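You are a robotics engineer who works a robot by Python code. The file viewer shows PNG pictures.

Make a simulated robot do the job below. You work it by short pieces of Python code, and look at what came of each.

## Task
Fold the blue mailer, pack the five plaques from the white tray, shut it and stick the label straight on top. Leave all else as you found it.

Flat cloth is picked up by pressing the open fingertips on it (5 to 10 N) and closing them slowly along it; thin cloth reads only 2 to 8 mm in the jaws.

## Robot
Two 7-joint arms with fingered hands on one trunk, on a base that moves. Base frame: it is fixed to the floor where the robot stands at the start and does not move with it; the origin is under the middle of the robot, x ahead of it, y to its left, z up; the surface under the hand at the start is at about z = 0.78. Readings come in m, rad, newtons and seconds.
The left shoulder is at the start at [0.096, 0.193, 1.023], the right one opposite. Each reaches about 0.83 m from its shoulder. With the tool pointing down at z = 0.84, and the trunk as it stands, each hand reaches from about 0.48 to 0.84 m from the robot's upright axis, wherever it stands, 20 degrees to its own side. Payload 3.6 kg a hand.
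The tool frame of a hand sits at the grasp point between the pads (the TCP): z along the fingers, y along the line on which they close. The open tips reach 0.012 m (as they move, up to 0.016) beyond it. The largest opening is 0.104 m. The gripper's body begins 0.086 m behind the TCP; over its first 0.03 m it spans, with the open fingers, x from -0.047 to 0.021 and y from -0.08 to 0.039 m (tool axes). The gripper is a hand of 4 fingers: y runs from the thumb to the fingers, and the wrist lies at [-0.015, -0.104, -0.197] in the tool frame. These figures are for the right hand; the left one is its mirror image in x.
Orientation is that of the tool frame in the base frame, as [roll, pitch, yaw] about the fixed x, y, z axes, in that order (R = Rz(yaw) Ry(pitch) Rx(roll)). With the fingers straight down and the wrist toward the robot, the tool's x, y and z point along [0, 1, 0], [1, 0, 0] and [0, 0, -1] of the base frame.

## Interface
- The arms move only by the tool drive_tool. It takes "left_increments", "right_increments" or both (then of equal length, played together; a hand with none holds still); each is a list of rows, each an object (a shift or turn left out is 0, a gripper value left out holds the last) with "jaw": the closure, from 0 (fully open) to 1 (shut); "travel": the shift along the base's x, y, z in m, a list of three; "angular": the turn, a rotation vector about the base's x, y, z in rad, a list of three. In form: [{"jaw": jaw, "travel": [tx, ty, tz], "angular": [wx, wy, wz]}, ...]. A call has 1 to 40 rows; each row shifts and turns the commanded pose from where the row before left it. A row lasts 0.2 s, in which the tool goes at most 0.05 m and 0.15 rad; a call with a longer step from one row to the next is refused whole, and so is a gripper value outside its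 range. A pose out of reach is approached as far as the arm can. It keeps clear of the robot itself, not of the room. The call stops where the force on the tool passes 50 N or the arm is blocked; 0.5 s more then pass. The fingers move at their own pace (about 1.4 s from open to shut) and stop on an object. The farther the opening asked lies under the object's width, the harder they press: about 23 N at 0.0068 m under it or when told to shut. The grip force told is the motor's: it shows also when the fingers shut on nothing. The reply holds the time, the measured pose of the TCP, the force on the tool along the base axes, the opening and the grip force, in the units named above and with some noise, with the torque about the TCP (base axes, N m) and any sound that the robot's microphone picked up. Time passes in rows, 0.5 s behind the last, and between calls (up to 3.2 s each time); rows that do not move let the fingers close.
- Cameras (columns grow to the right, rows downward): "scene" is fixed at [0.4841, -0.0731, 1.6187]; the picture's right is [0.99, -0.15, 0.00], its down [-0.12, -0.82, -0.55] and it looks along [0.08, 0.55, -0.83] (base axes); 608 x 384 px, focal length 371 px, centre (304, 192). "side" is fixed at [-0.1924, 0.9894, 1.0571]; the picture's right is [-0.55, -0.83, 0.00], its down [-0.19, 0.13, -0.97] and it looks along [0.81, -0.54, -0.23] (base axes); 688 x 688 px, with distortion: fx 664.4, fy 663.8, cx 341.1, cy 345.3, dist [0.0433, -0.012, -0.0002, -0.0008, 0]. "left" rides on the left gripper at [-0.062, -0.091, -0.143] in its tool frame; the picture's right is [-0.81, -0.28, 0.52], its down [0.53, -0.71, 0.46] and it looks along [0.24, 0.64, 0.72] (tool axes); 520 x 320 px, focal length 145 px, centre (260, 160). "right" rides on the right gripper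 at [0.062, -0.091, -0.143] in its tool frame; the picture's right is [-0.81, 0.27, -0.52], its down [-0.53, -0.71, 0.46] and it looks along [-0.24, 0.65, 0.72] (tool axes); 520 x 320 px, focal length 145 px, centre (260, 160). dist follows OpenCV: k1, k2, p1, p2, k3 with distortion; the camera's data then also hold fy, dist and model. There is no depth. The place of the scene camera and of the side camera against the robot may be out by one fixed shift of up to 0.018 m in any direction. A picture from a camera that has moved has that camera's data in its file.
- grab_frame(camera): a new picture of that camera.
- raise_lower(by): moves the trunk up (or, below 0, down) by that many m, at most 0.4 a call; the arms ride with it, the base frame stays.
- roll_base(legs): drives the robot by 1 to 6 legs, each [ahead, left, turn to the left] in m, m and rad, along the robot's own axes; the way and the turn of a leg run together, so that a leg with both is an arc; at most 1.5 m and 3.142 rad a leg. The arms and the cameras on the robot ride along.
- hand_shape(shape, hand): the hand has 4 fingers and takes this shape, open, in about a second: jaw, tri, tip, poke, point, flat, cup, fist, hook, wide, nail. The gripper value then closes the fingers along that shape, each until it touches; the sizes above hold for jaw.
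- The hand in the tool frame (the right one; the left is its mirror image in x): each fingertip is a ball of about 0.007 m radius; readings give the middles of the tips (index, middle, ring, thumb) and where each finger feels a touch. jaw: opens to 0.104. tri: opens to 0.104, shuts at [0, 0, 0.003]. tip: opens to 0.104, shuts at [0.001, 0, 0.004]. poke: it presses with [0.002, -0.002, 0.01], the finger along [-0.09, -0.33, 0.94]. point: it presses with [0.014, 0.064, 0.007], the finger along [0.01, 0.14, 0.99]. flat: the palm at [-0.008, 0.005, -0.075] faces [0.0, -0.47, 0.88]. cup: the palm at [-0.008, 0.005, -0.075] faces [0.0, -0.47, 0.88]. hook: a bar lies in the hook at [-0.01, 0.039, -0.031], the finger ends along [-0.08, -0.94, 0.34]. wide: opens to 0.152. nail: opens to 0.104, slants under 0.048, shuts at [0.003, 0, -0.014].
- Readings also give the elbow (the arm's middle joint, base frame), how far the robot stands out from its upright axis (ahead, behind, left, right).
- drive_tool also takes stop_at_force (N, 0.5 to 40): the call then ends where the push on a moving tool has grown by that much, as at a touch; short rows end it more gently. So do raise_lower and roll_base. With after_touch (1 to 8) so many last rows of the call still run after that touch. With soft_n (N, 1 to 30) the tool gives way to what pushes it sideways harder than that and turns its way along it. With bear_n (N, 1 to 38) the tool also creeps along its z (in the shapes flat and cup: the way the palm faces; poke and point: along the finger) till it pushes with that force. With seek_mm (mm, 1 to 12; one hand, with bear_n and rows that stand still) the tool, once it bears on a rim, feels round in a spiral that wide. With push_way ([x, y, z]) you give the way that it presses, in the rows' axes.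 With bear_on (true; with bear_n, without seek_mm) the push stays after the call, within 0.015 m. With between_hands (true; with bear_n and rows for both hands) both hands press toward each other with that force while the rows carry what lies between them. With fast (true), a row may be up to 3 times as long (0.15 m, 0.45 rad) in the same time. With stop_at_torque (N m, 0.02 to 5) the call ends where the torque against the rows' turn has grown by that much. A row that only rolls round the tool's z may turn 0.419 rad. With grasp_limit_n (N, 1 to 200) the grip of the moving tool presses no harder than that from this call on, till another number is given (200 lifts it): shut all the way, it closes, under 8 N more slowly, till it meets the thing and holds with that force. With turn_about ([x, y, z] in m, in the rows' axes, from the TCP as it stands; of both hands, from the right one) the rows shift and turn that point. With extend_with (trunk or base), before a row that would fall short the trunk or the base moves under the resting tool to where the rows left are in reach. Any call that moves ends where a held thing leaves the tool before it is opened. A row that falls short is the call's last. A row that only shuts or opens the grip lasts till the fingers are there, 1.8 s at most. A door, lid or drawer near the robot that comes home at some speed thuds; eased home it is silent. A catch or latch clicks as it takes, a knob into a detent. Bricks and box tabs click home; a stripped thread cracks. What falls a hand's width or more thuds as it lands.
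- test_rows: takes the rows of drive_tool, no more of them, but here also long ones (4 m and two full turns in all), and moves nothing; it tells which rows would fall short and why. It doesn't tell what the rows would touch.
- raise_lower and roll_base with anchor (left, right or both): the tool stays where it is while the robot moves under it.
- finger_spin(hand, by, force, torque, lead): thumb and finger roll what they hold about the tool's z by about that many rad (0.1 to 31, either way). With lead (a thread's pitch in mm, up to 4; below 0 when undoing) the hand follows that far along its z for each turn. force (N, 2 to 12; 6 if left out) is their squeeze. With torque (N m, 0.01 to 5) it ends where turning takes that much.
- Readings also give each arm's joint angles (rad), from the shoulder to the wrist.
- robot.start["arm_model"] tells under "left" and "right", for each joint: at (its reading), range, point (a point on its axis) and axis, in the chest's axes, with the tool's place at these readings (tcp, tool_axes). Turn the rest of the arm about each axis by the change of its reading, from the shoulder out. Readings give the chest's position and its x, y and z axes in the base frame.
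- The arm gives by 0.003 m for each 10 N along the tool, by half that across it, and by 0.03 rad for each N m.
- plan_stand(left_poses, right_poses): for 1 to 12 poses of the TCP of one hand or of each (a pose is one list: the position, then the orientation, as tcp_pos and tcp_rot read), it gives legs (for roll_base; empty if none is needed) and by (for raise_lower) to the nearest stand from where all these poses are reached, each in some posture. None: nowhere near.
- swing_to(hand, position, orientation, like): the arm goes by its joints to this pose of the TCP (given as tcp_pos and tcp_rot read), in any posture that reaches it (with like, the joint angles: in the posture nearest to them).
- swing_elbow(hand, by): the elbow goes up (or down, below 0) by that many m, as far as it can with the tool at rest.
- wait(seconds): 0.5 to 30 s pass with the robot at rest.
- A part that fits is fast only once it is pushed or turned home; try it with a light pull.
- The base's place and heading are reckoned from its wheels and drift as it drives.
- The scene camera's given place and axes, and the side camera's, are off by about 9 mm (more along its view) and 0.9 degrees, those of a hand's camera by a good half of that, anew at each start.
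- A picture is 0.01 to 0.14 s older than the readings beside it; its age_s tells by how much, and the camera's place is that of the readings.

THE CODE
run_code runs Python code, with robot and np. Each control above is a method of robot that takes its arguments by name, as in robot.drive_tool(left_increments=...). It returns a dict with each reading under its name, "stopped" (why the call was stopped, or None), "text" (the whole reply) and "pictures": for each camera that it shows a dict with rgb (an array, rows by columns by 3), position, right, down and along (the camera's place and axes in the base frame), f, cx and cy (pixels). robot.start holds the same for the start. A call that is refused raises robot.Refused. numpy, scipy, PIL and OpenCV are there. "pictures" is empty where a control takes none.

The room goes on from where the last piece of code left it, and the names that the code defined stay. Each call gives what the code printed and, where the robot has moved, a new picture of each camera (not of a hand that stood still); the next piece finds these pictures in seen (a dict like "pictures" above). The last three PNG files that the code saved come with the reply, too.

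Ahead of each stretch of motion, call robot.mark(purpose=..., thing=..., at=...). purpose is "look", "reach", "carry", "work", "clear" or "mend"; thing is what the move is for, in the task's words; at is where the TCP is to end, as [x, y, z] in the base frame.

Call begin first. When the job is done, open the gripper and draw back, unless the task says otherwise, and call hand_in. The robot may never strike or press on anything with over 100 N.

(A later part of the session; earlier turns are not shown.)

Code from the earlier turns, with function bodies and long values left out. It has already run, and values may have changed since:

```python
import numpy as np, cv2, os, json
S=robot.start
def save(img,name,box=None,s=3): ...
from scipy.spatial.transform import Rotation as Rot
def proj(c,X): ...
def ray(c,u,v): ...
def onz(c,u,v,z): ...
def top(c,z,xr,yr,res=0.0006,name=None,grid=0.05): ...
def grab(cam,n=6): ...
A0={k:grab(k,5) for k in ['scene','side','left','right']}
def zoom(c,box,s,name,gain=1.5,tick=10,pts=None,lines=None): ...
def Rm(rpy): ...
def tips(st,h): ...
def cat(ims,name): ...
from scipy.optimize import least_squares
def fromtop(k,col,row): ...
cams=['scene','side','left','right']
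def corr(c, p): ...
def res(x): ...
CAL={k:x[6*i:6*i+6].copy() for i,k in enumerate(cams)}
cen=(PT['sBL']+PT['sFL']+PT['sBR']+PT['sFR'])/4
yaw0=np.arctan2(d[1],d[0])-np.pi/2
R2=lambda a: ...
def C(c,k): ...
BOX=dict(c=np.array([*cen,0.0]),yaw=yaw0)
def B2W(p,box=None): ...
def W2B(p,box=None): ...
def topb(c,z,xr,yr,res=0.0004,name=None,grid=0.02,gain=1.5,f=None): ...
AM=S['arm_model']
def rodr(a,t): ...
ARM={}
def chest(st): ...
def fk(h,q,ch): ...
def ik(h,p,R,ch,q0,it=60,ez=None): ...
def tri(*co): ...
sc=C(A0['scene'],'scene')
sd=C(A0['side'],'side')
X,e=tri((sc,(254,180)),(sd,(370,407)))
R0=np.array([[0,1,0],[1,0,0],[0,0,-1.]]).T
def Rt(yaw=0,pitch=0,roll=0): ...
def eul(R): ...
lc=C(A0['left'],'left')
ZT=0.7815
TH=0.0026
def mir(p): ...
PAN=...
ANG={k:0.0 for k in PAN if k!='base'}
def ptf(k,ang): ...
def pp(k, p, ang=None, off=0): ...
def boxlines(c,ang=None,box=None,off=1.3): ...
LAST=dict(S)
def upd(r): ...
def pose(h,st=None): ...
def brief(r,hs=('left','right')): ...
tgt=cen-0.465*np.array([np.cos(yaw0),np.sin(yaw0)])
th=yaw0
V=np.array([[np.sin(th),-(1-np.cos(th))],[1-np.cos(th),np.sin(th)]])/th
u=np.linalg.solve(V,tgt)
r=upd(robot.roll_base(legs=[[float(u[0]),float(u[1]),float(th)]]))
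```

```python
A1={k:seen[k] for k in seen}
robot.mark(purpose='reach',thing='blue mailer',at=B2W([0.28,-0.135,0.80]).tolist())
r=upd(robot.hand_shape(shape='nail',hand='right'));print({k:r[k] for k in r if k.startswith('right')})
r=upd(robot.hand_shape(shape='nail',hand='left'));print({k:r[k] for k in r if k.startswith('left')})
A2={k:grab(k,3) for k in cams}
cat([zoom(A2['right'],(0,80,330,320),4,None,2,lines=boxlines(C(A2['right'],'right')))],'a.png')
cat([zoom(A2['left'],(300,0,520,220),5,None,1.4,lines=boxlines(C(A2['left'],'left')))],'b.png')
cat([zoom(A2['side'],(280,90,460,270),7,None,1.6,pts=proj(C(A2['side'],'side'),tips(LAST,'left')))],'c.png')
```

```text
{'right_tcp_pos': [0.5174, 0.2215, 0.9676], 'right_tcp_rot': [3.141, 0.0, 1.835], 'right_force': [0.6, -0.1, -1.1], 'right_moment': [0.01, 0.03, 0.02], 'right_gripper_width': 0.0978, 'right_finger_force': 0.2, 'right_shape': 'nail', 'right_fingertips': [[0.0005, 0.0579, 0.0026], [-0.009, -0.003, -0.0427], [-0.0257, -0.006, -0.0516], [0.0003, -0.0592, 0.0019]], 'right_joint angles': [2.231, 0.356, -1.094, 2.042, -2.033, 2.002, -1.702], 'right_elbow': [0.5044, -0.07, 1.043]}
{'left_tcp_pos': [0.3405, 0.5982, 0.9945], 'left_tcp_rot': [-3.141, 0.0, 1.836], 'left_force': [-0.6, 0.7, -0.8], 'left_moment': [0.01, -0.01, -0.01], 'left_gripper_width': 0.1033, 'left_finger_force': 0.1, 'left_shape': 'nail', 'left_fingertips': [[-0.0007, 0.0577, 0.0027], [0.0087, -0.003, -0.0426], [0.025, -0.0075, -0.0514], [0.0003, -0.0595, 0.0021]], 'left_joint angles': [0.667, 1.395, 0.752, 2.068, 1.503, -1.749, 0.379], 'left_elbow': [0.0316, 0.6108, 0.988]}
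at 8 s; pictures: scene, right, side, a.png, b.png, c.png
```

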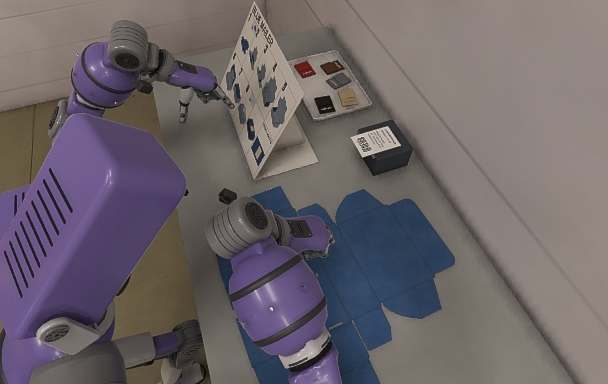

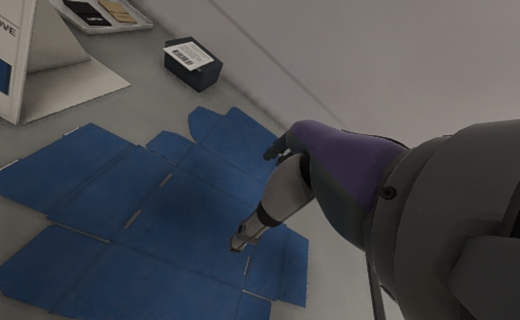

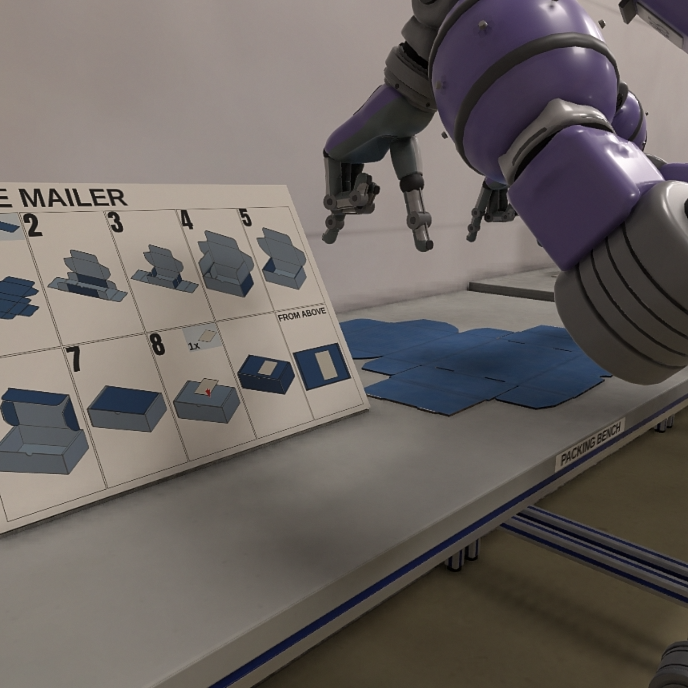

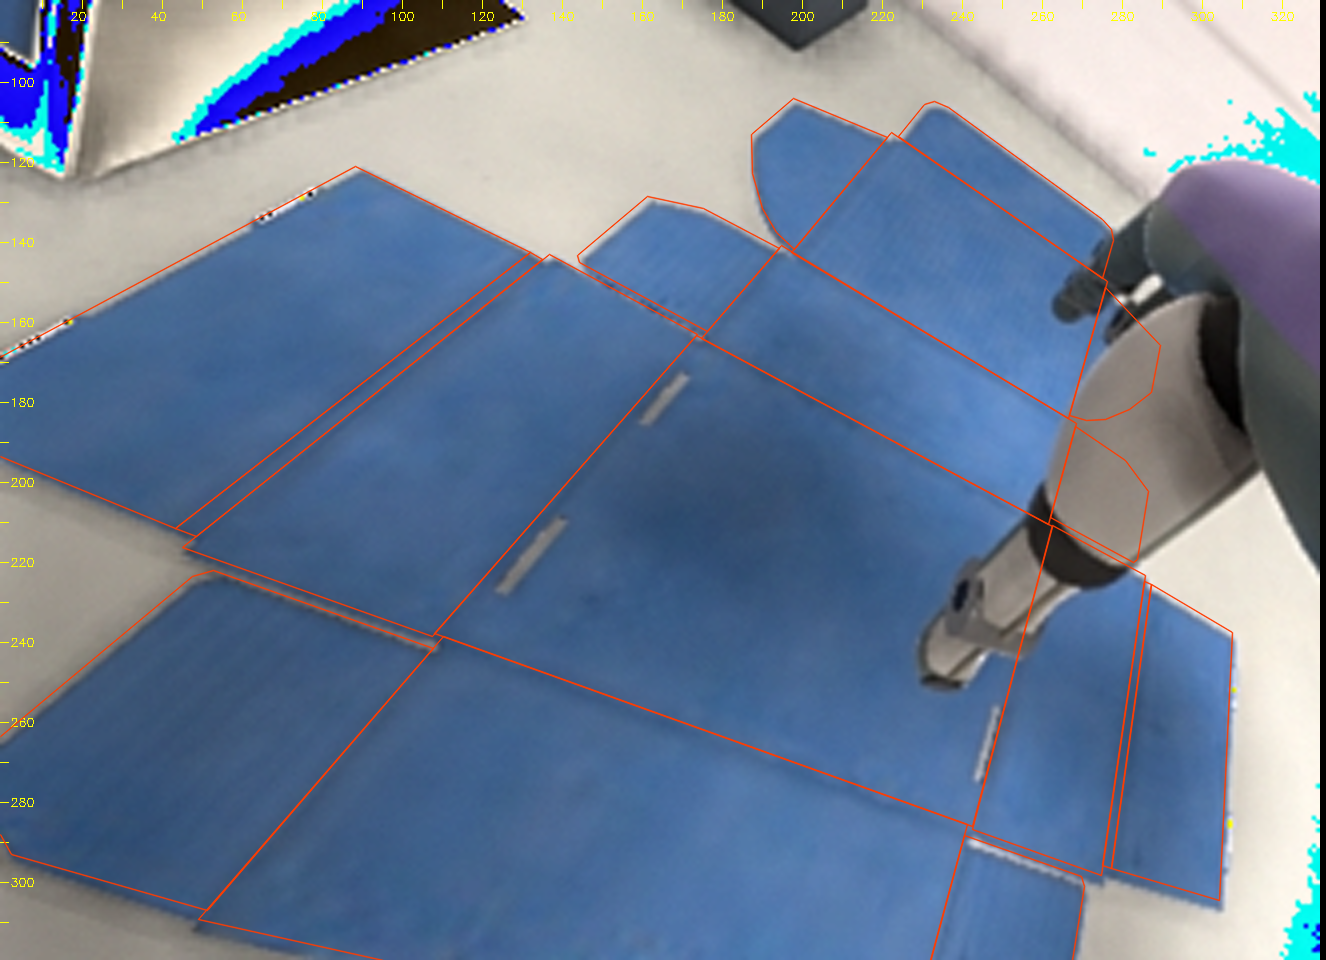

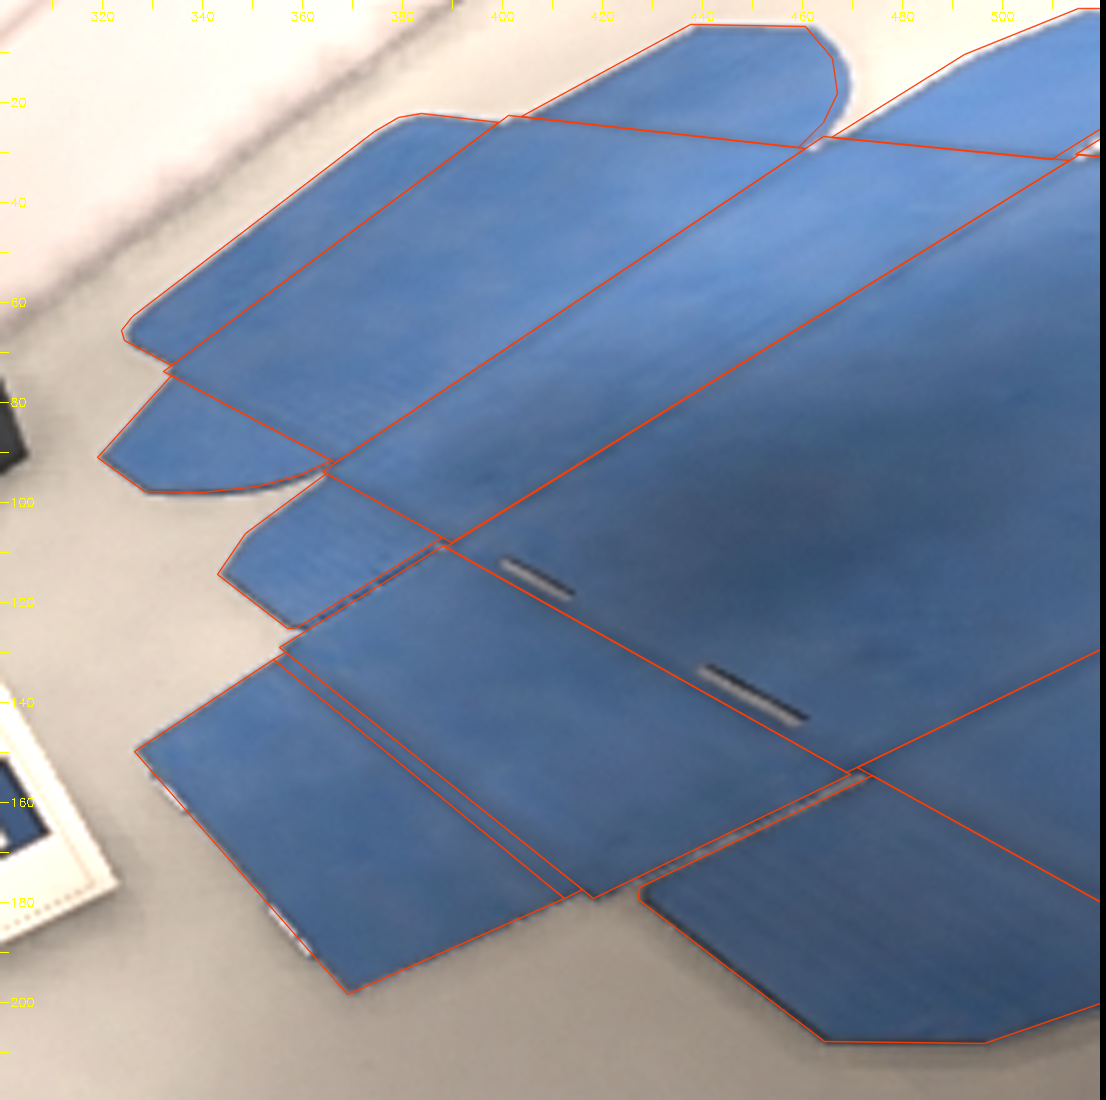

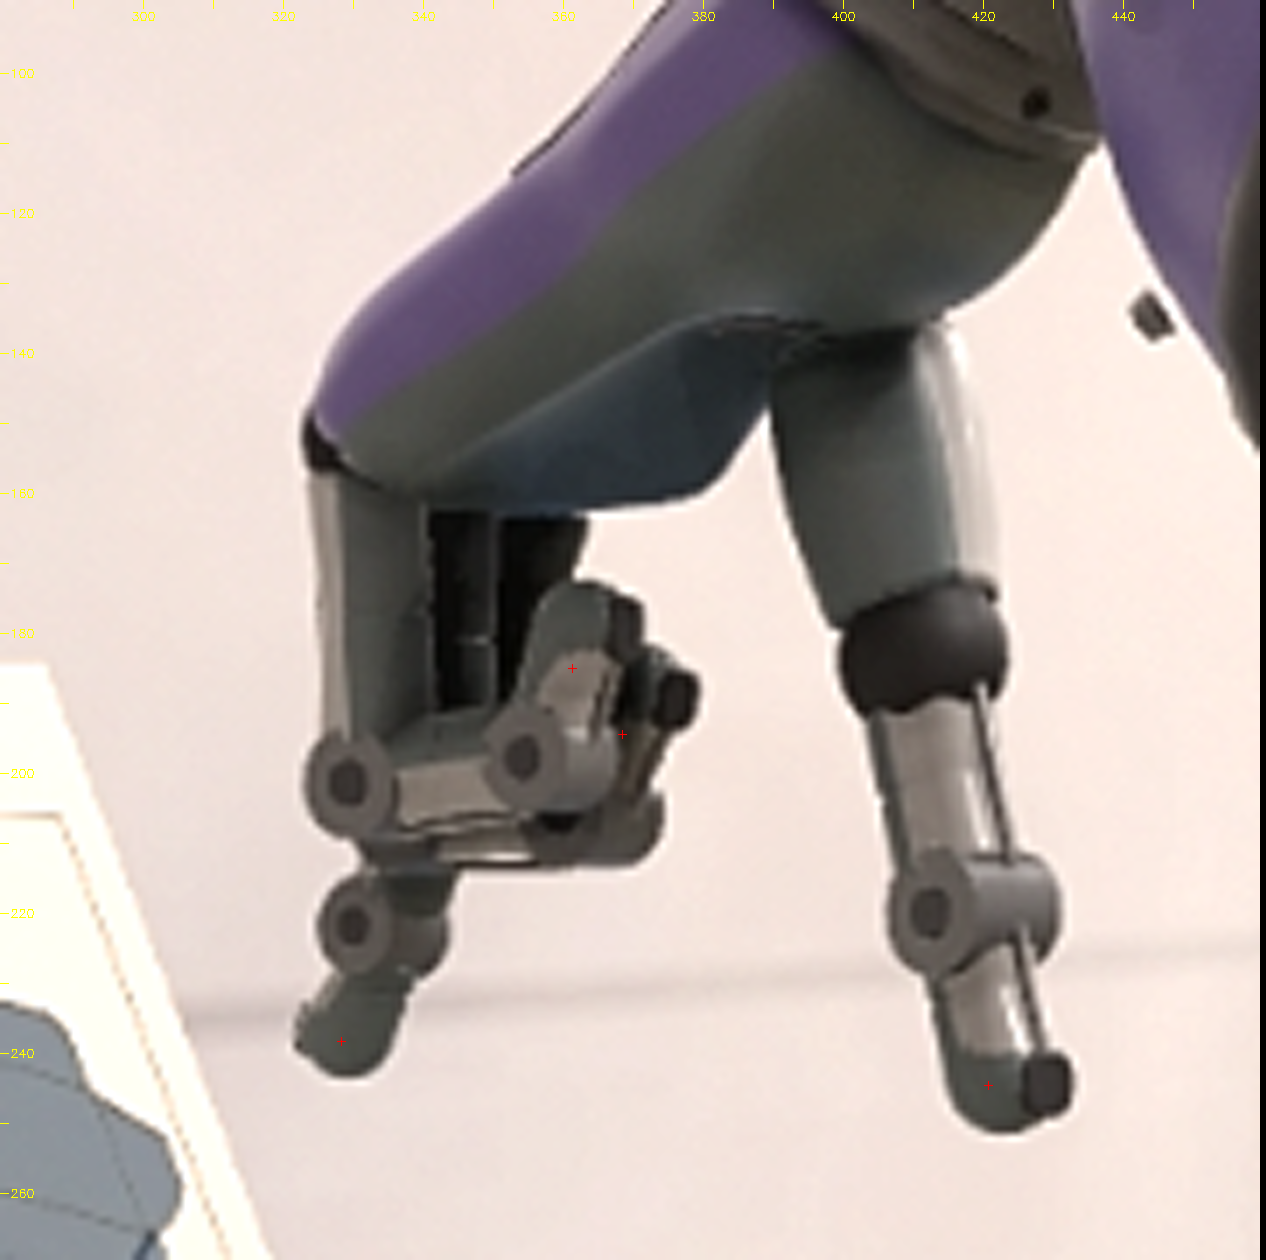

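```python
from scipy.ndimage import map_coordinates, gaussian_filter
_zoom=zoom
def zoom(c,box,s,name,gain=1.5,**k): return _zoom(c,box,s,name,float(gain),**k)
def blueness(rgb):
    a=rgb.astype(np.float32)+3;return (a[...,2]-a[...,0])/(a[...,2]+a[...,0])
def free_edges():
    E=[]
    for k,(par,hp,ax,poly) in PAN.items():
        if k=='base':continue
        for a,b in zip(poly[:-1],poly[1:]):
            a=np.array(a,float);b=np.array(b,float);L=np.linalg.norm(b-a)
            if L<18:continue
            m=(a+b)/2
            if k=='B' or k=='lid' or k[0]=='t' and k!='tuck':continue
            if k=='F' and abs(m[1])>110:continue
            if k[0]=='s' and abs(m[1])>190:continue
            cenp=np.mean(poly,0);n=np.array([b[1]-a[1],a[0]-b[0]])/L
            if n@(m-cenp)<0:n=-n
            for t in np.arange(5,L-4,6)/L:E.append((k,a+(b-a)*t,n))
    return E
EDG=free_edges()
def edge_obs(c,ang,box,panels=None,rad=4):
    bl=gaussian_filter(blueness(c['rgb']),0.5);H,Wd=bl.shape;out=[]
    br=c['rgb'].astype(np.float32).mean(2)
    for k,p,n in EDG:
        if panels and k not in panels:continue
        X=B2W(pp(k,[p,p+n,p+[-n[1],n[0]]],ang),box);u=proj(c,X)
        if not(rad+3<u[0,0]<Wd-rad-3 and rad+3<u[0,1]<H-rad-3):continue
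        t=u[2]-u[0];nn=np.array([t[1],-t[0]])/np.linalg.norm(t)
        if nn@(u[1]-u[0])<0:nn=-nn
        s=np.arange(-rad-2,rad+2.01,0.25);q=u[0]+s[:,None]*nn
        v=map_coordinates(bl,[q[:,1],q[:,0]],order=1)
        b=map_coordinates(br,[q[:,1],q[:,0]],order=1)
        if v[:4].min()<0.2 or v[-6:].max()>0.04 or b[-6:].min()<1.25*b[:4].mean():continue
        i=np.argmax(b>(b[:4].mean()+b[-4:].mean())/2)
        if i==0 or v[:max(1,i-8)].min()<0.12:continue
        out.append((k,p,n,q[i]-0.125*nn,nn))
    return out
def fitbox(cs,free=(),ang=None,box=None,pose_free=True,panels=None,rads=(5,3,2.5),zfree=False):
    ang={**ANG,**(ang or {})};b0=box or BOX
    x=np.r_[0,0,0,0,[ang[k] for k in free]].astype(float)
    def un(x): return {**ang,**dict(zip(free,x[4:]))},dict(c=b0['c']+np.array([x[0],x[1],x[3]])/1000,yaw=b0['yaw']+np.radians(x[2]))
    for rad in rads:
        a,b=un(x);O=[(c,edge_obs(c,a,b,panels,rad)) for c in cs]
        def f(x):
            a,b=un(x);r=[]
            for c,o in O:
                for k in set(e[0] for e in o):
                    e=[q for q in o if q[0]==k];Pp=np.array([q[1] for q in e]);U=np.array([q[3] for q in e]);N=np.array([q[4] for q in e])
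                    d=[((proj(c,B2W(pp(k,Pp,a,off),b))-U)*N).sum(1) for off in(1.3,-1.3)]
                    r+=list(np.maximum(*d))
            return np.r_[r,x[:3]*(0.001 if pose_free else 100),x[3]*(0.01 if zfree else 100),(x[4:]-[ang[k] for k in free])*0.001]
        s=least_squares(f,x,loss='soft_l1',f_scale=0.4,diff_step=None);x=s.x
    a,b=un(x);print('fit n',[len(o) for c,o in O],'rms %.2f'%np.sqrt(np.mean(s.fun**2)),'dxy,yaw,z',x[:4].round(2),{k:round(a[k],1) for k in free})
    return a,b
for k in cams: fitbox([C(A0[k],k)])
for k in cams: fitbox([C(A2[k],k)])
fitbox([C(A0[k],k) for k in ('left','right')],zfree=True)
a,b=fitbox([C(A2[k],k) for k in ('left','right')],zfree=True)
```

```text
fit n [244] rms 0.35 dxy,yaw,z [0.1  0.65 0.02 0.  ] {}
fit n [194] rms 0.60 dxy,yaw,z [-2.22  1.06  0.03  0.  ] {}
fit n [269] rms 0.43 dxy,yaw,z [-0.82  0.4   0.05  0.  ] {}
fit n [215] rms 0.34 dxy,yaw,z [-0.48  0.25  0.12  0.  ] {}
fit n [198] rms 0.36 dxy,yaw,z [0.21 0.73 0.01 0.  ] {}
fit n [152] rms 0.64 dxy,yaw,z [-2.1   0.82  0.07  0.  ] {}
fit n [179] rms 0.38 dxy,yaw,z [-2.25 -0.93 -0.28 -0.  ] {}
fit n [185] rms 0.39 dxy,yaw,z [-2.39 -2.9  -0.26  0.  ] {}
fit n [267, 215] rms 0.33 dxy,yaw,z [-0.87  0.53  0.04  1.15] {}
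fit n [177, 185] rms 0.50 dxy,yaw,z [-2.22 -2.08 -0.25 -0.4 ] {}
at 8 s; pictures: none, as the robot has not moved
```

```python
from scipy.spatial.transform import Slerp
from scipy.interpolate import PchipInterpolator
BW=dict(c=BOX['c']+[-0.0003,0.0005,0],yaw=BOX['yaw']+np.radians(0.04))   # true world
BOX.update(c=BOX['c']+[-0.0023,-0.002,0],yaw=BOX['yaw']+np.radians(-0.26))
def setdrift(bw,bo):
    global DR
    R=Rot.from_euler('z',bo['yaw']-bw['yaw']).as_matrix();DR=(R,bo['c']-R@bw['c'])
setdrift(BW,BOX)
def C(c,k):
    d=corr(c,CAL[k])
    if k in('scene','side'):
        R,t=DR;d['position']=R@d['position']+t
        for a in('right','down','along'):d[a]=R@d[a]
    return d
def Wm(p): return B2W(np.asarray(p,float)/1000+[0,0,ZT])
def Bm(p): return (W2B(p)-[0,0,ZT])*1000
def RB(): return Rot.from_euler('z',BOX['yaw']).as_matrix()
def PS(p,R,at=(0,0,0),jaw=None):
    # pose that puts the tool point 'at' (mm) at box point p (mm), R in box axes
    Rw=RB()@R;return (Wm(p)-Rw@np.asarray(at,float)/1000,Rw,jaw)
JAW={'left':0.0,'right':0.0}
def jw(w): return float(np.clip(1-w/104,0,1))
def sample(h,wps,n=None,v=0.035,w=0.11,ease=True,start=None,smooth=True):
    p0,Q0=start or pose(h);Ps=[p0];Rs=[Q0];Js=[JAW[h]]
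    for p,R,j in wps: Ps.append(p);Rs.append(R);Js.append(Js[-1] if j is None else j)
    Ps=np.array(Ps);RR=Rot.from_matrix(np.array(Rs))
    d=[max(np.linalg.norm(Ps[i+1]-Ps[i])/v,(RR[i+1]*RR[i].inv()).magnitude()/w,abs(Js[i+1]-Js[i])*7,0.05) for i in range(len(wps))]
    T=np.r_[0,np.cumsum(d)];need=int(np.ceil(T[-1]*(1.2 if ease else 1)))
    n=max(n or 0,need,1);s=np.linspace(0,1,n+1)
    if ease and n>3: s=0.65*s+0.35*(3*s**2-2*s**3)
    t=np.clip(s*T[-1],0,T[-1])
    Pn=PchipInterpolator(T,Ps)(t) if smooth else np.stack([np.interp(t,T,Ps[:,i]) for i in range(3)],1)
    return Pn,Slerp(T,RR)(t),np.interp(t,T,Js)
def torows(Pn,Rn,Jn,jaw0=None):
    rows=[]
    for i in range(1,len(Pn)):
        r=dict(travel=(Pn[i]-Pn[i-1]).tolist(),angular=(Rn[i]*Rn[i-1].inv()).as_rotvec().tolist())
        if abs(Jn[i]-Jn[i-1])>1e-6:r['jaw']=float(np.clip(Jn[i],0,1))
        rows.append(r)
    return rows
def plan(left=None,right=None,**k):
    H={h:w for h,w in(('left',left),('right',right)) if w}
    n=max(len(sample(h,w,**k)[0])-1 for h,w in H.items());k['n']=n
    return {h+'_increments':torows(*sample(h,w,**k)) for h,w in H.items()}
def test(left=None,right=None,**k):
    rows=plan(left,right,**k);n=len(next(iter(rows.values())))
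    if n>40:
        rows={}
        for h,w in(('left',left),('right',right)):
            if w:
                Pn,Rn,Jn=sample(h,w,**{**k,'n':n});ii=np.round(np.linspace(0,n,41)).astype(int);rows[h+'_increments']=torows(Pn[ii],Rn[ii],Jn[ii])
    t=robot.test_rows(**rows)['text'];print(n,'rows:',[l for l in t.split('\n') if 'fingertips' not in l]);return 'every row is in reach' in t
def run(rows,show=True,**opt):
    n=len(next(iter(rows.values())));m=int(np.ceil(n/40));b=np.round(np.linspace(0,n,m+1)).astype(int)
    for i in range(m):
        part={k:v[b[i]:b[i+1]] for k,v in rows.items()}
        r=upd(robot.drive_tool(**part,**opt))
        for k,v in part.items():
            for q in v:
                if 'jaw' in q:JAW[k.split('_')[0]]=q['jaw']
        extra=[l for l in r['text'].split('\n') if l.split(':')[0] not in S and not l.startswith('at ')]
        if extra:print('  >>',extra)
        if r['stopped']:break
    if show:brief(r,[k.split('_')[0] for k in rows])
    return r
def go(left=None,right=None,opt=None,check=True,**k):
    if check and not test(left,right,**k): raise RuntimeError('out of reach')
    return run(plan(left,right,**k),**(opt or {}))
def mark(purpose,thing,p): robot.mark(purpose=purpose,thing=thing,at=[float(v) for v in (p[0] if isinstance(p,tuple) else p)])
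L=[PS((-60,335,190),Rt(-10),jaw=jw(38))]
Rr=[PS((130,-90,170),Rt(0),jaw=jw(38))]
mark('reach','blue mailer',Rr[-1])
r=go(L,Rr);print(r['left_fingertips'],r['right_fingertips'])
c=C(grab('side',5),'side');u=proj(c,pose('left')[0])[0].astype(int)
zoom(c,(u[0]-60,u[1]-90,u[0]+60,u[1]+20),11,'a.png',1.6,pts=proj(c,tips(LAST,'left')))
```

```text
6 rows: ['every row is in reach']
  >> ["left joints allow a turn about the tool's z of: [3.316, -2.793]", "right joints allow a turn about the tool's z of: [2.094, -0.698]"]
stopped: None t 10.0
  left B [-60.1 335.2 191.3] F [0.4, -0.5, -0.3] w 0.0419 ff 1.6 elb [0.0314, 0.6106, 0.9824]
  right B [129.5 -92.2 168.6] F [0.7, -0.3, -0.1] w 0.0403 ff 0.7 elb [0.4983, -0.1417, 1.0517]
[[-0.0016, 0.0269, -0.0133], [0.0094, -0.0036, -0.047], [0.0244, -0.0067, -0.0549], [-0.0016, -0.0274, -0.0151]] [[0.0018, 0.0263, -0.0137], [-0.0095, -0.0037, -0.0494], [-0.0246, -0.0065, -0.0562], [0.0009, -0.0282, -0.0138]]
at 10 s; pictures: scene, right, left, side, a.png
```

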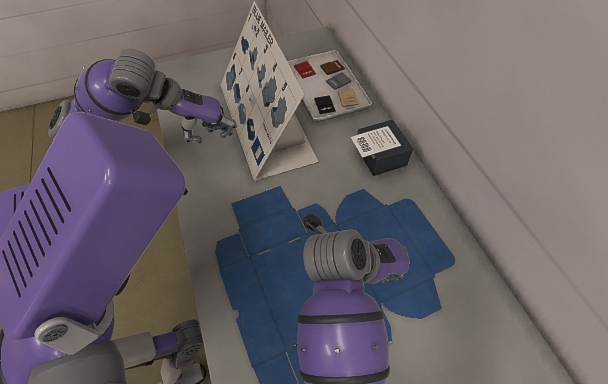

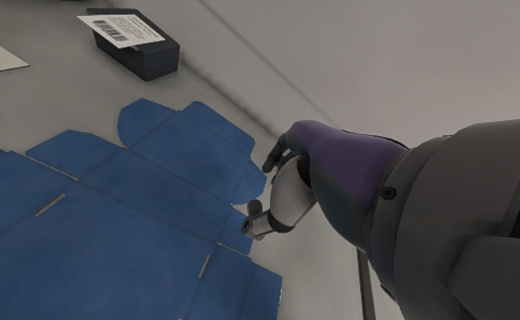

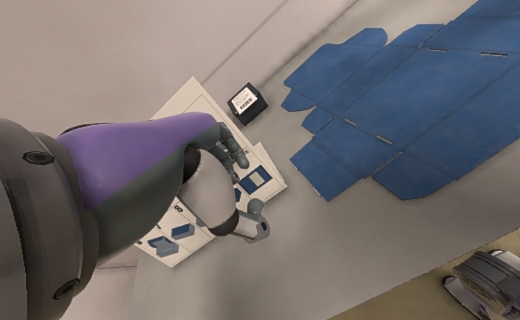

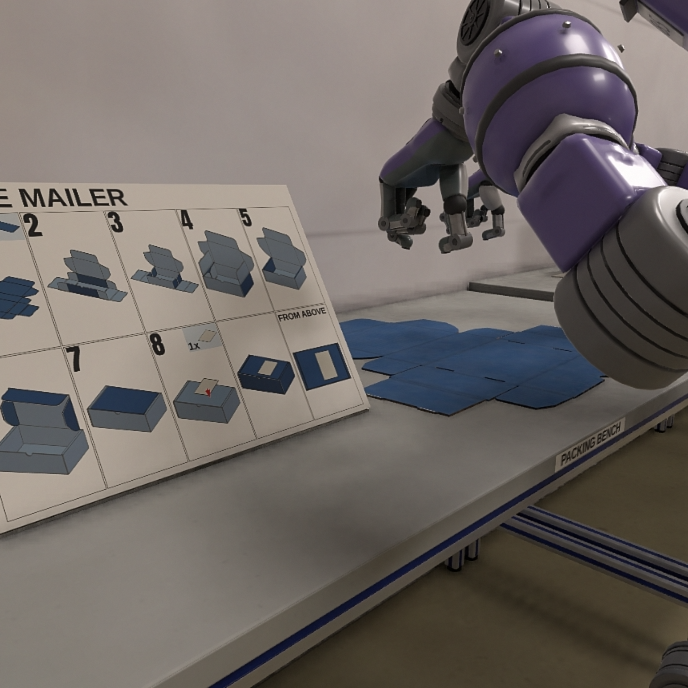

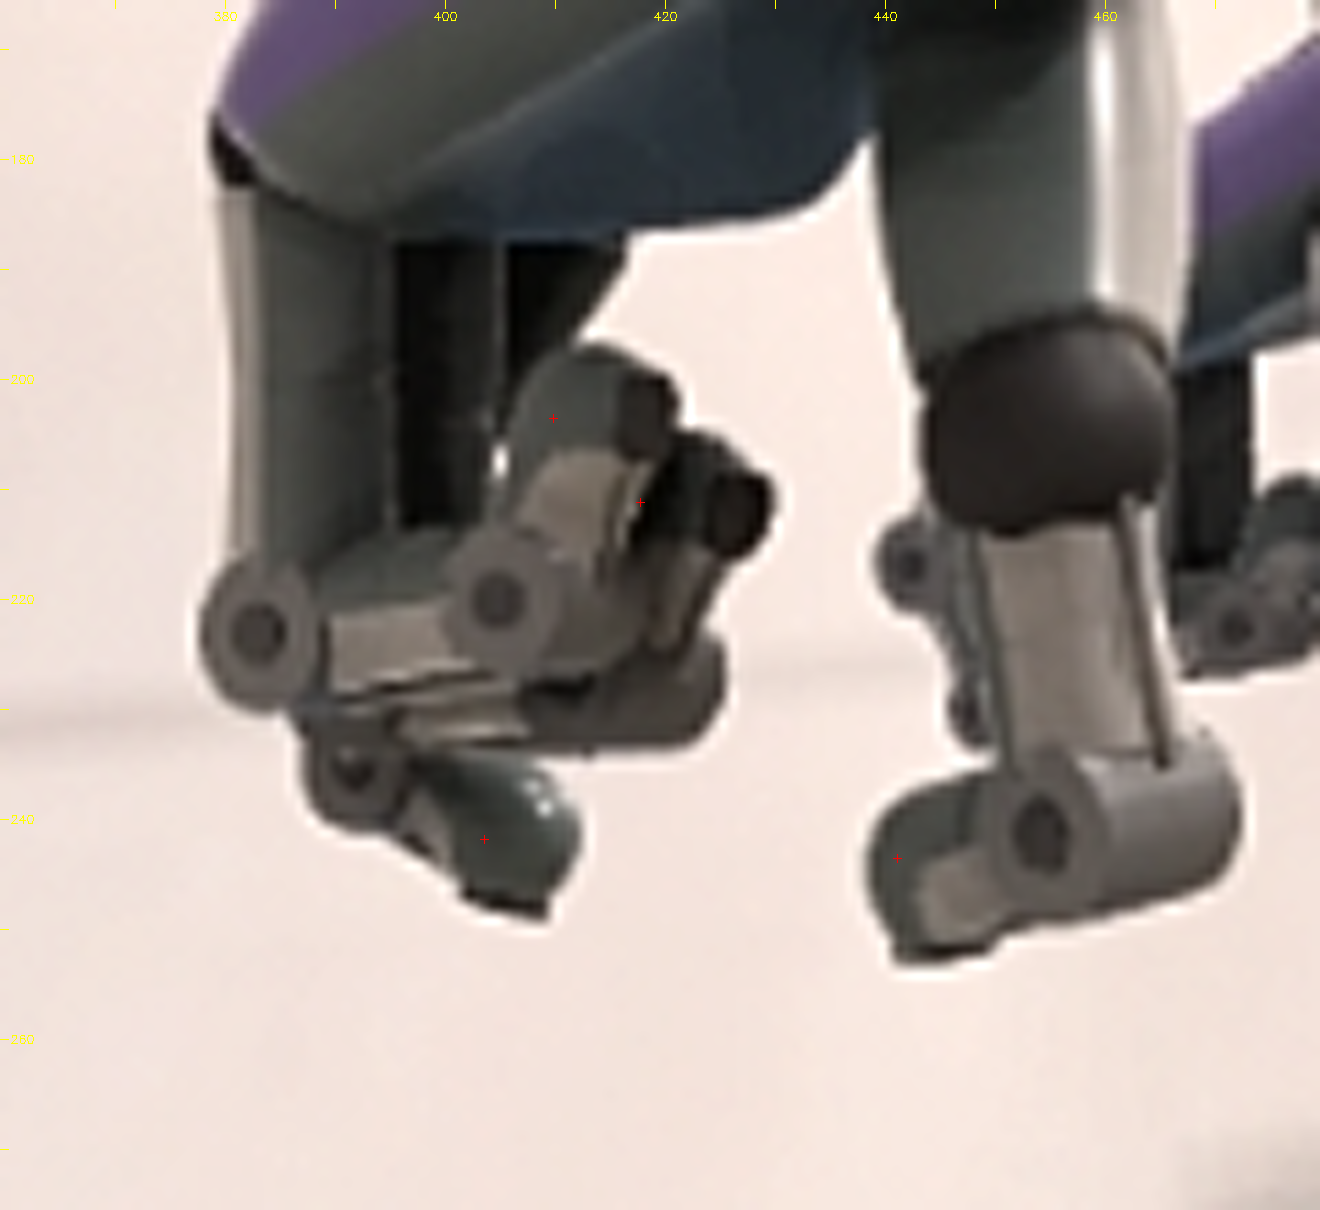

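```python
TI={'right':np.array([1.8,26.3,-13.7]),'left':np.array([-1.6,26.9,-13.3])}
RH=Rt(-40,0)
L=[PS((-55,130,100),Rt(-30),jaw=0.2),PS((-48,35,32),RH,jaw=0)]
nW=np.array([0.949,-0.316,0]);EW=np.array([285.8,-137,0])
RS=Rt(-15,-9)
Rr=[PS(EW+nW*16+[0,0,32],RS,TI['right'])]
ok=test(L,Rr)
print(test(None,[PS(EW+nW*16+[0,0,7],RS,TI['right'])]))
if ok:
    mark('reach','blue mailer',L[-1])
    r=go(L,Rr,check=False)
    a,b=fitbox([C(r['pictures'][k],k) for k in('left','right')],zfree=True)
    for h in('left','right'):print(Bm(tips(LAST,h)).round(1))
```

```text
12 rows: ['left hand would fall short: row 7, 8 (row 7: joint 4 at its end (1 is at the shoulder); short by 0.034 m and 0.052 rad; another posture of the arm reaches the last pose; with extend_with the robot looks for a place from which the rows are in reach)']
8 rows: ['every row is in reach']
True
at 10 s; pictures: scene, side
```

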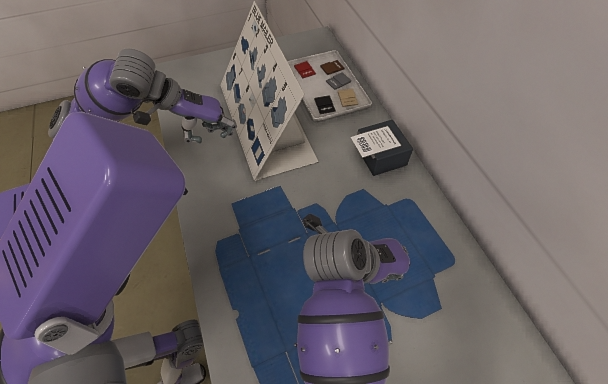

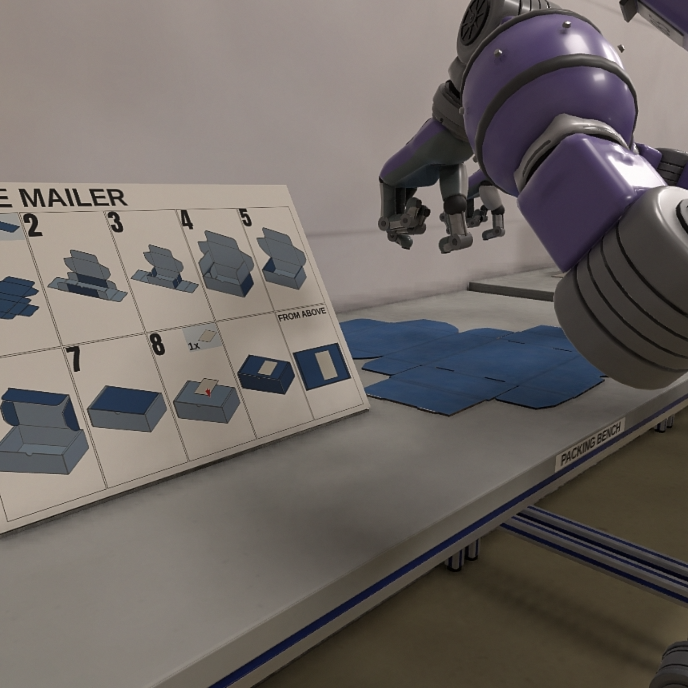

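```python
L=[PS((-20,160,110),Rt(-35),jaw=0.2),PS((-42,35,32),RH,jaw=0)]
ok=test(L,Rr)
if ok:
    mark('reach','blue mailer',L[-1])
    r=go(L,Rr,check=False)
    a,b=fitbox([C(r['pictures'][k],k) for k in('left','right')],zfree=True)
    for k in('left','right'):fitbox([C(r['pictures'][k],k)])
    for h in('left','right'):print(Bm(tips(LAST,h)).round(1))
```

```text
12 rows: ['every row is in reach']
  >> ["left joints allow a turn about the tool's z of: [0.349, -0.698]", "right joints allow a turn about the tool's z of: [0.524, -0.524]"]
stopped: None t 13.0
  left B [-39.   35.8  32.5] F [-0.3, 0.4, -0.5] w 0.0892 ff 0.0 elb [0.2625, 0.5432, 1.1391]
  right B [ 274.3 -136.7   24.7] F [0.1, 0.8, 0.6] w 0.0384 ff 0.0 elb [0.5059, -0.0459, 0.9992]
Traceback (most recent call last):
  File "code14", line 7, in <module>
    a,b=fitbox([C(r['pictures'][k],k) for k in('left','right')],zfree=True)
                  ~~~~~~~~~~~~~^^^
KeyError: 'left'
at 13 s; pictures: scene, right, left, side
```

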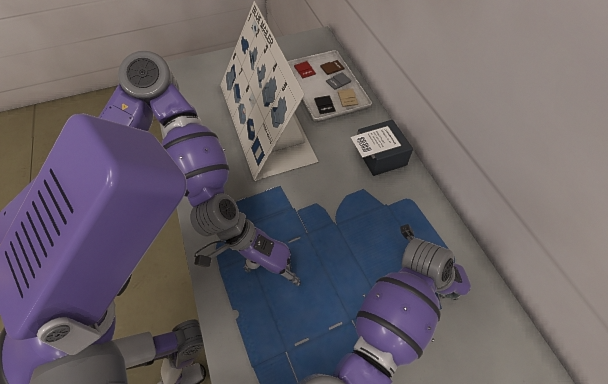

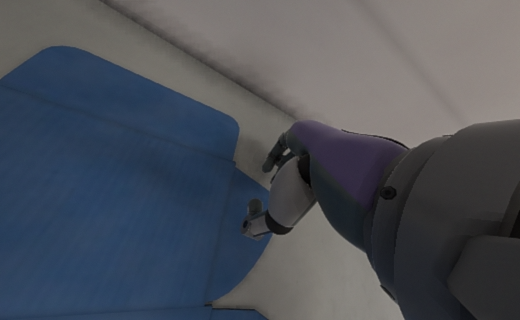

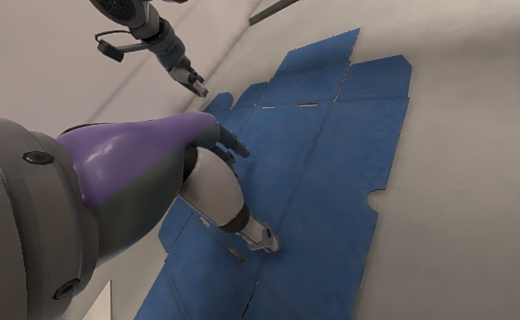

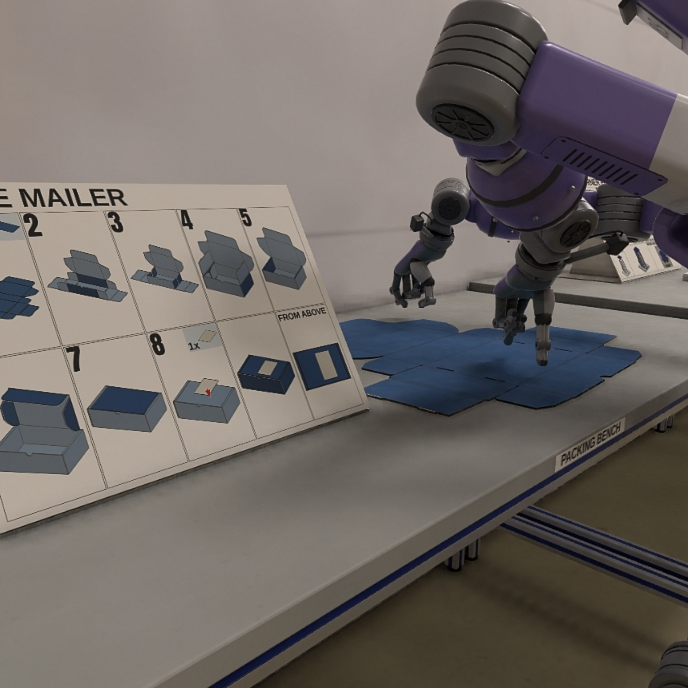

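```python
def pics(ks=cams,n=1): return {k:C(grab(k,n),k) for k in ks}
_run=run
def run(rows,show=True,**opt):
    n=len(next(iter(rows.values())));m=int(np.ceil(n/40));b=np.round(np.linspace(0,n,m+1)).astype(int)
    for i in range(m):
        part={k:v[b[i]:b[i+1]] for k,v in rows.items()}
        r=upd(robot.drive_tool(**part,**opt))
        for k,v in part.items():
            for q in v:
                if 'jaw' in q:JAW[k.split('_')[0]]=q['jaw']
        extra=[l for l in r['text'].split('\n') if l.split(':')[0] not in S and not l.startswith('at ') and 'joints allow' not in l]
        if extra:print('  >>',extra)
        if r['stopped']:break
    if show:brief(r,[k.split('_')[0] for k in rows])
    return r
def step(h,d,n=1,tail=0,**opt):
    # straight shift by d (box axes, mm) in n rows
    v=(RB()@np.asarray(d,float)/1000/n).tolist()
    return run({h+'_increments':[dict(travel=v) for i in range(n)]+[dict(travel=[0,0,0])]*tail},**opt)
def tp(h): return Bm(tips(LAST,h)).round(1)
Q=pics(('left','right'))
for k in Q:fitbox([Q[k]])
mark('work','blue mailer',Wm([-42,35,11]))
r=step('left',[0,0,-26],7,stop_at_force=4);print(tp('left'))
r=step('left',[0,0,0],5,bear_n=12,bear_on=True);print(tp('left'))
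mark('reach','blue mailer',PS(EW+nW*16+[0,0,8],RS,TI['right']))
r=step('right',[0,0,-16],3);print(tp('right'))
r=step('right',[0,0,-12],8,stop_at_force=2);print(tp('right'))
print(r['text'])
```

```text
fit n [152] rms 0.52 dxy,yaw,z [ 2.43  1.23 -0.11 -0.  ] {}
fit n [55] rms 0.52 dxy,yaw,z [ 3.14  1.45 -0.2   0.  ] {}
  >> ['left_touch: [-, -, -, [-0.0005, -0.0599, 0.0079]]', "stopped in row 7 (left hand): the force on the tool changed by as much as was asked; the commanded pose now lies on the row's line, as far along as the tool got"]
stopped: stopped in row 7 (left hand): the force on the tool changed by as much as was asked; the commanded pose now lies on the row's line, as far along as the tool got t 17.9
  left B [-41.1  35.   10. ] F [0.6, -0.2, 3.7] w 0.0958 ff 0.0 elb [0.2707, 0.5486, 1.1087] left_touch: [None, None, None, [-0.0005, -0.0599, 0.0079]]
[[  3.8  -2.8   8.1]
 [-37.9  44.6  57. ]
 [-30.6  58.1  64.9]
 [-86.4  72.5   8.2]]
  >> ['left_mean force: [0.8, 0.6, 9.85]', 'left_still pressing with: 12', 'left_touch: [[0.0, 0.0583, 0.0067], -, -, [0.0017, -0.0597, 0.0062]]', 'right_mean force: [0.02, -0.18, 0.06]']
stopped: None t 19.6
  left B [-41.8  34.5   9. ] F [2.0, 0.9, 11.6] w 0.0936 ff 0.1 elb [0.2704, 0.5472, 1.1052] left_touch: [[0.0, 0.0583, 0.0067], None, None, [0.0017, -0.0597, 0.0062]]
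[[  3.   -4.    7.5]
 [-38.5  44.1  56. ]
 [-31.3  57.6  63.9]
 [-87.   74.2   7.5]]
  >> ['left_still pressing with: 12', 'left_touch: [[-0.0009, 0.0581, 0.0076], -, -, [-0.0023, -0.0653, 0.0067]]']
stopped: None t 21.0
  right B [ 273.6 -134.9    8.1] F [0.0, -0.2, 0.0] w 0.0384 ff 0.0 elb [0.5005, -0.0447, 0.9939]
[[ 301.1 -140.4   17.7]
 [ 274.1 -144.6   55.4]
 [ 268.4 -159.9   62.4]
 [ 249.8 -127.4   27.2]]
  >> ['left_still pressing with: 12', 'left_touch: [[-0.0008, 0.0562, 0.0078], -, -, [-0.0033, -0.0637, 0.0081]]']
stopped: None t 23.3
  right B [ 275.6 -135.5   -2. ] F [0.1, -1.0, 0.0] w 0.0384 ff 0.1 elb [0.5026, -0.0426, 0.9899]
[[ 303.1 -141.1    7.7]
 [ 276.1 -145.3   45.3]
 [ 270.3 -160.7   52.2]
 [ 251.7 -128.1   17.1]]
time_s: 23.3
left_tcp_pos: [0.4462, 0.241, 0.7913]
left_tcp_rot: [3.13, 0.006, 1.143]
left_force: [0.3, -0.4, 12.2]
left_still pressing with: 12
left_moment: [-0.04, -0.01, 0.05]
left_gripper_width: 0.0887
left_finger_force: 0.0
left_shape: nail
left_fingertips: [[-0.0004, 0.0532, 0.0043], [0.0094, -0.0036, -0.047], [0.0244, -0.0067, -0.0549], [-0.0014, -0.0593, 0.0009]]
left_touch: [[-0.0008, 0.0562, 0.0078], -, -, [-0.0033, -0.0637, 0.0081]]
left_joint angles: [-0.531, 2.419, 0.983, 2.419, 0.833, -0.84, 1.326]
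left_elbow: [0.2703, 0.5481, 1.1072]
right_tcp_pos: [0.7969, 0.1635, 0.7795]
right_tcp_rot: [-2.993, -0.002, 1.58]
right_force: [0.1, -1.0, 0.0]
right_moment: [0.03, 0.03, 0.03]
right_gripper_width: 0.0384
right_finger_force: 0.1
right_shape: nail
right_fingertips: [[0.0018, 0.0263, -0.0137], [-0.0092, -0.004, -0.0472], [-0.0255, -0.0066, -0.0539], [0.0011, -0.0275, -0.0152]]
right_joint angles: [2.075, 0.276, -1.384, 0.838, -2.136, 1.255, -2.283]
right_elbow: [0.5026, -0.0426, 0.9899]
right joints allow a turn about the tool's z of: [0.524, -0.524]
trunk travel left (down, up): [-0.252, 0.284]
robot x, y, heading: [0.0495, 0.0942, 0.267]
stands out: [0.809, 0.292, 0.455, 0.321]
chest position: [0.1262, 0.1154, 1.0352]
chest axes: [[0.7747, 0.2102, -0.5964], [-0.2618, 0.9651, 0.0001], [0.5756, 0.1561, 0.8027]]
at 24 s; pictures: scene, right, left, side
```

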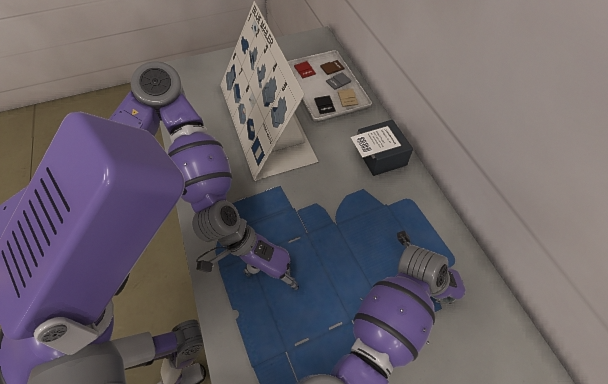

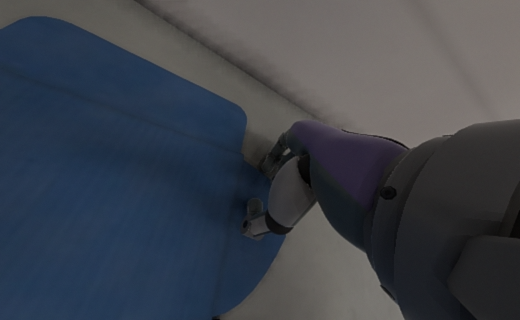

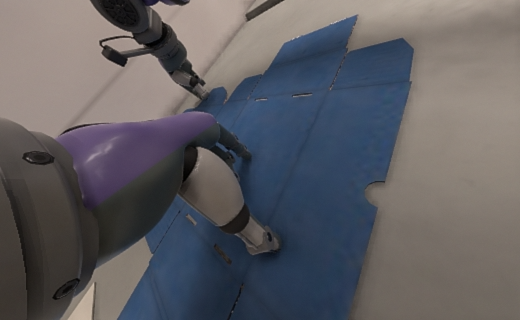

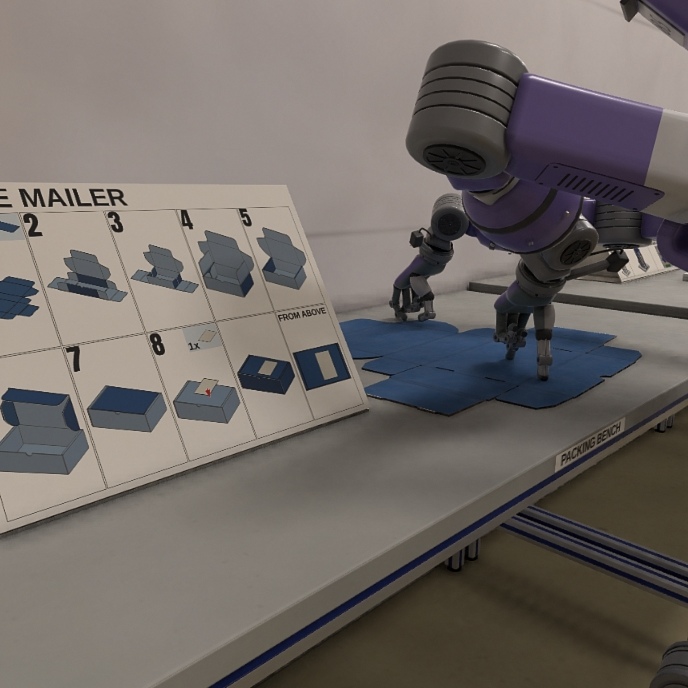

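```python
r=step('right',[0,0,-5],8,stop_at_force=2);print(tp('right'))
Q=pics(('left','right'),3)
for k in Q:fitbox([Q[k]],zfree=False)
fitbox(list(Q.values()),zfree=True)
zoom(Q['right'],(200,90,320,260),7,'a.png',3.5,lines=boxlines(Q['right'],off=0),pts=proj(Q['right'],tips(LAST,'right')))
```

```text
>> ['left_still pressing with: 12', 'left_touch: [[-0.002, 0.0568, 0.0091], -, -, [-0.0027, -0.0632, 0.0075]]', 'right_touch: [[0.0034, 0.0289, -0.0061], -, -, -]', "stopped in row 6 (right hand): the force on the tool changed by as much as was asked; the commanded pose now lies on the row's line, as far along as the tool got"]
stopped: stopped in row 6 (right hand): the force on the tool changed by as much as was asked; the commanded pose now lies on the row's line, as far along as the tool got t 27.2
  right B [ 274.2 -135.9   -4. ] F [0.2, 0.0, 1.2] w 0.0374 ff 0.0 elb [0.5015, -0.0447, 0.9854] right_touch: [[0.0034, 0.0289, -0.0061], None, None, None]
[[ 301.6 -141.9    6.8]
 [ 274.7 -145.7   43.3]
 [ 269.  -161.    50.2]
 [ 250.4 -128.4   15.1]]
fit n [140] rms 0.68 dxy,yaw,z [ 1.41  1.56 -0.25 -0.  ] {}
fit n [44] rms 0.59 dxy,yaw,z [ 4.62  0.4  -0.1   0.  ] {}
fit n [139, 35] rms 0.79 dxy,yaw,z [ 1.99  0.95 -0.34 -0.57] {}
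at 29 s; pictures: scene, side, a.png
```

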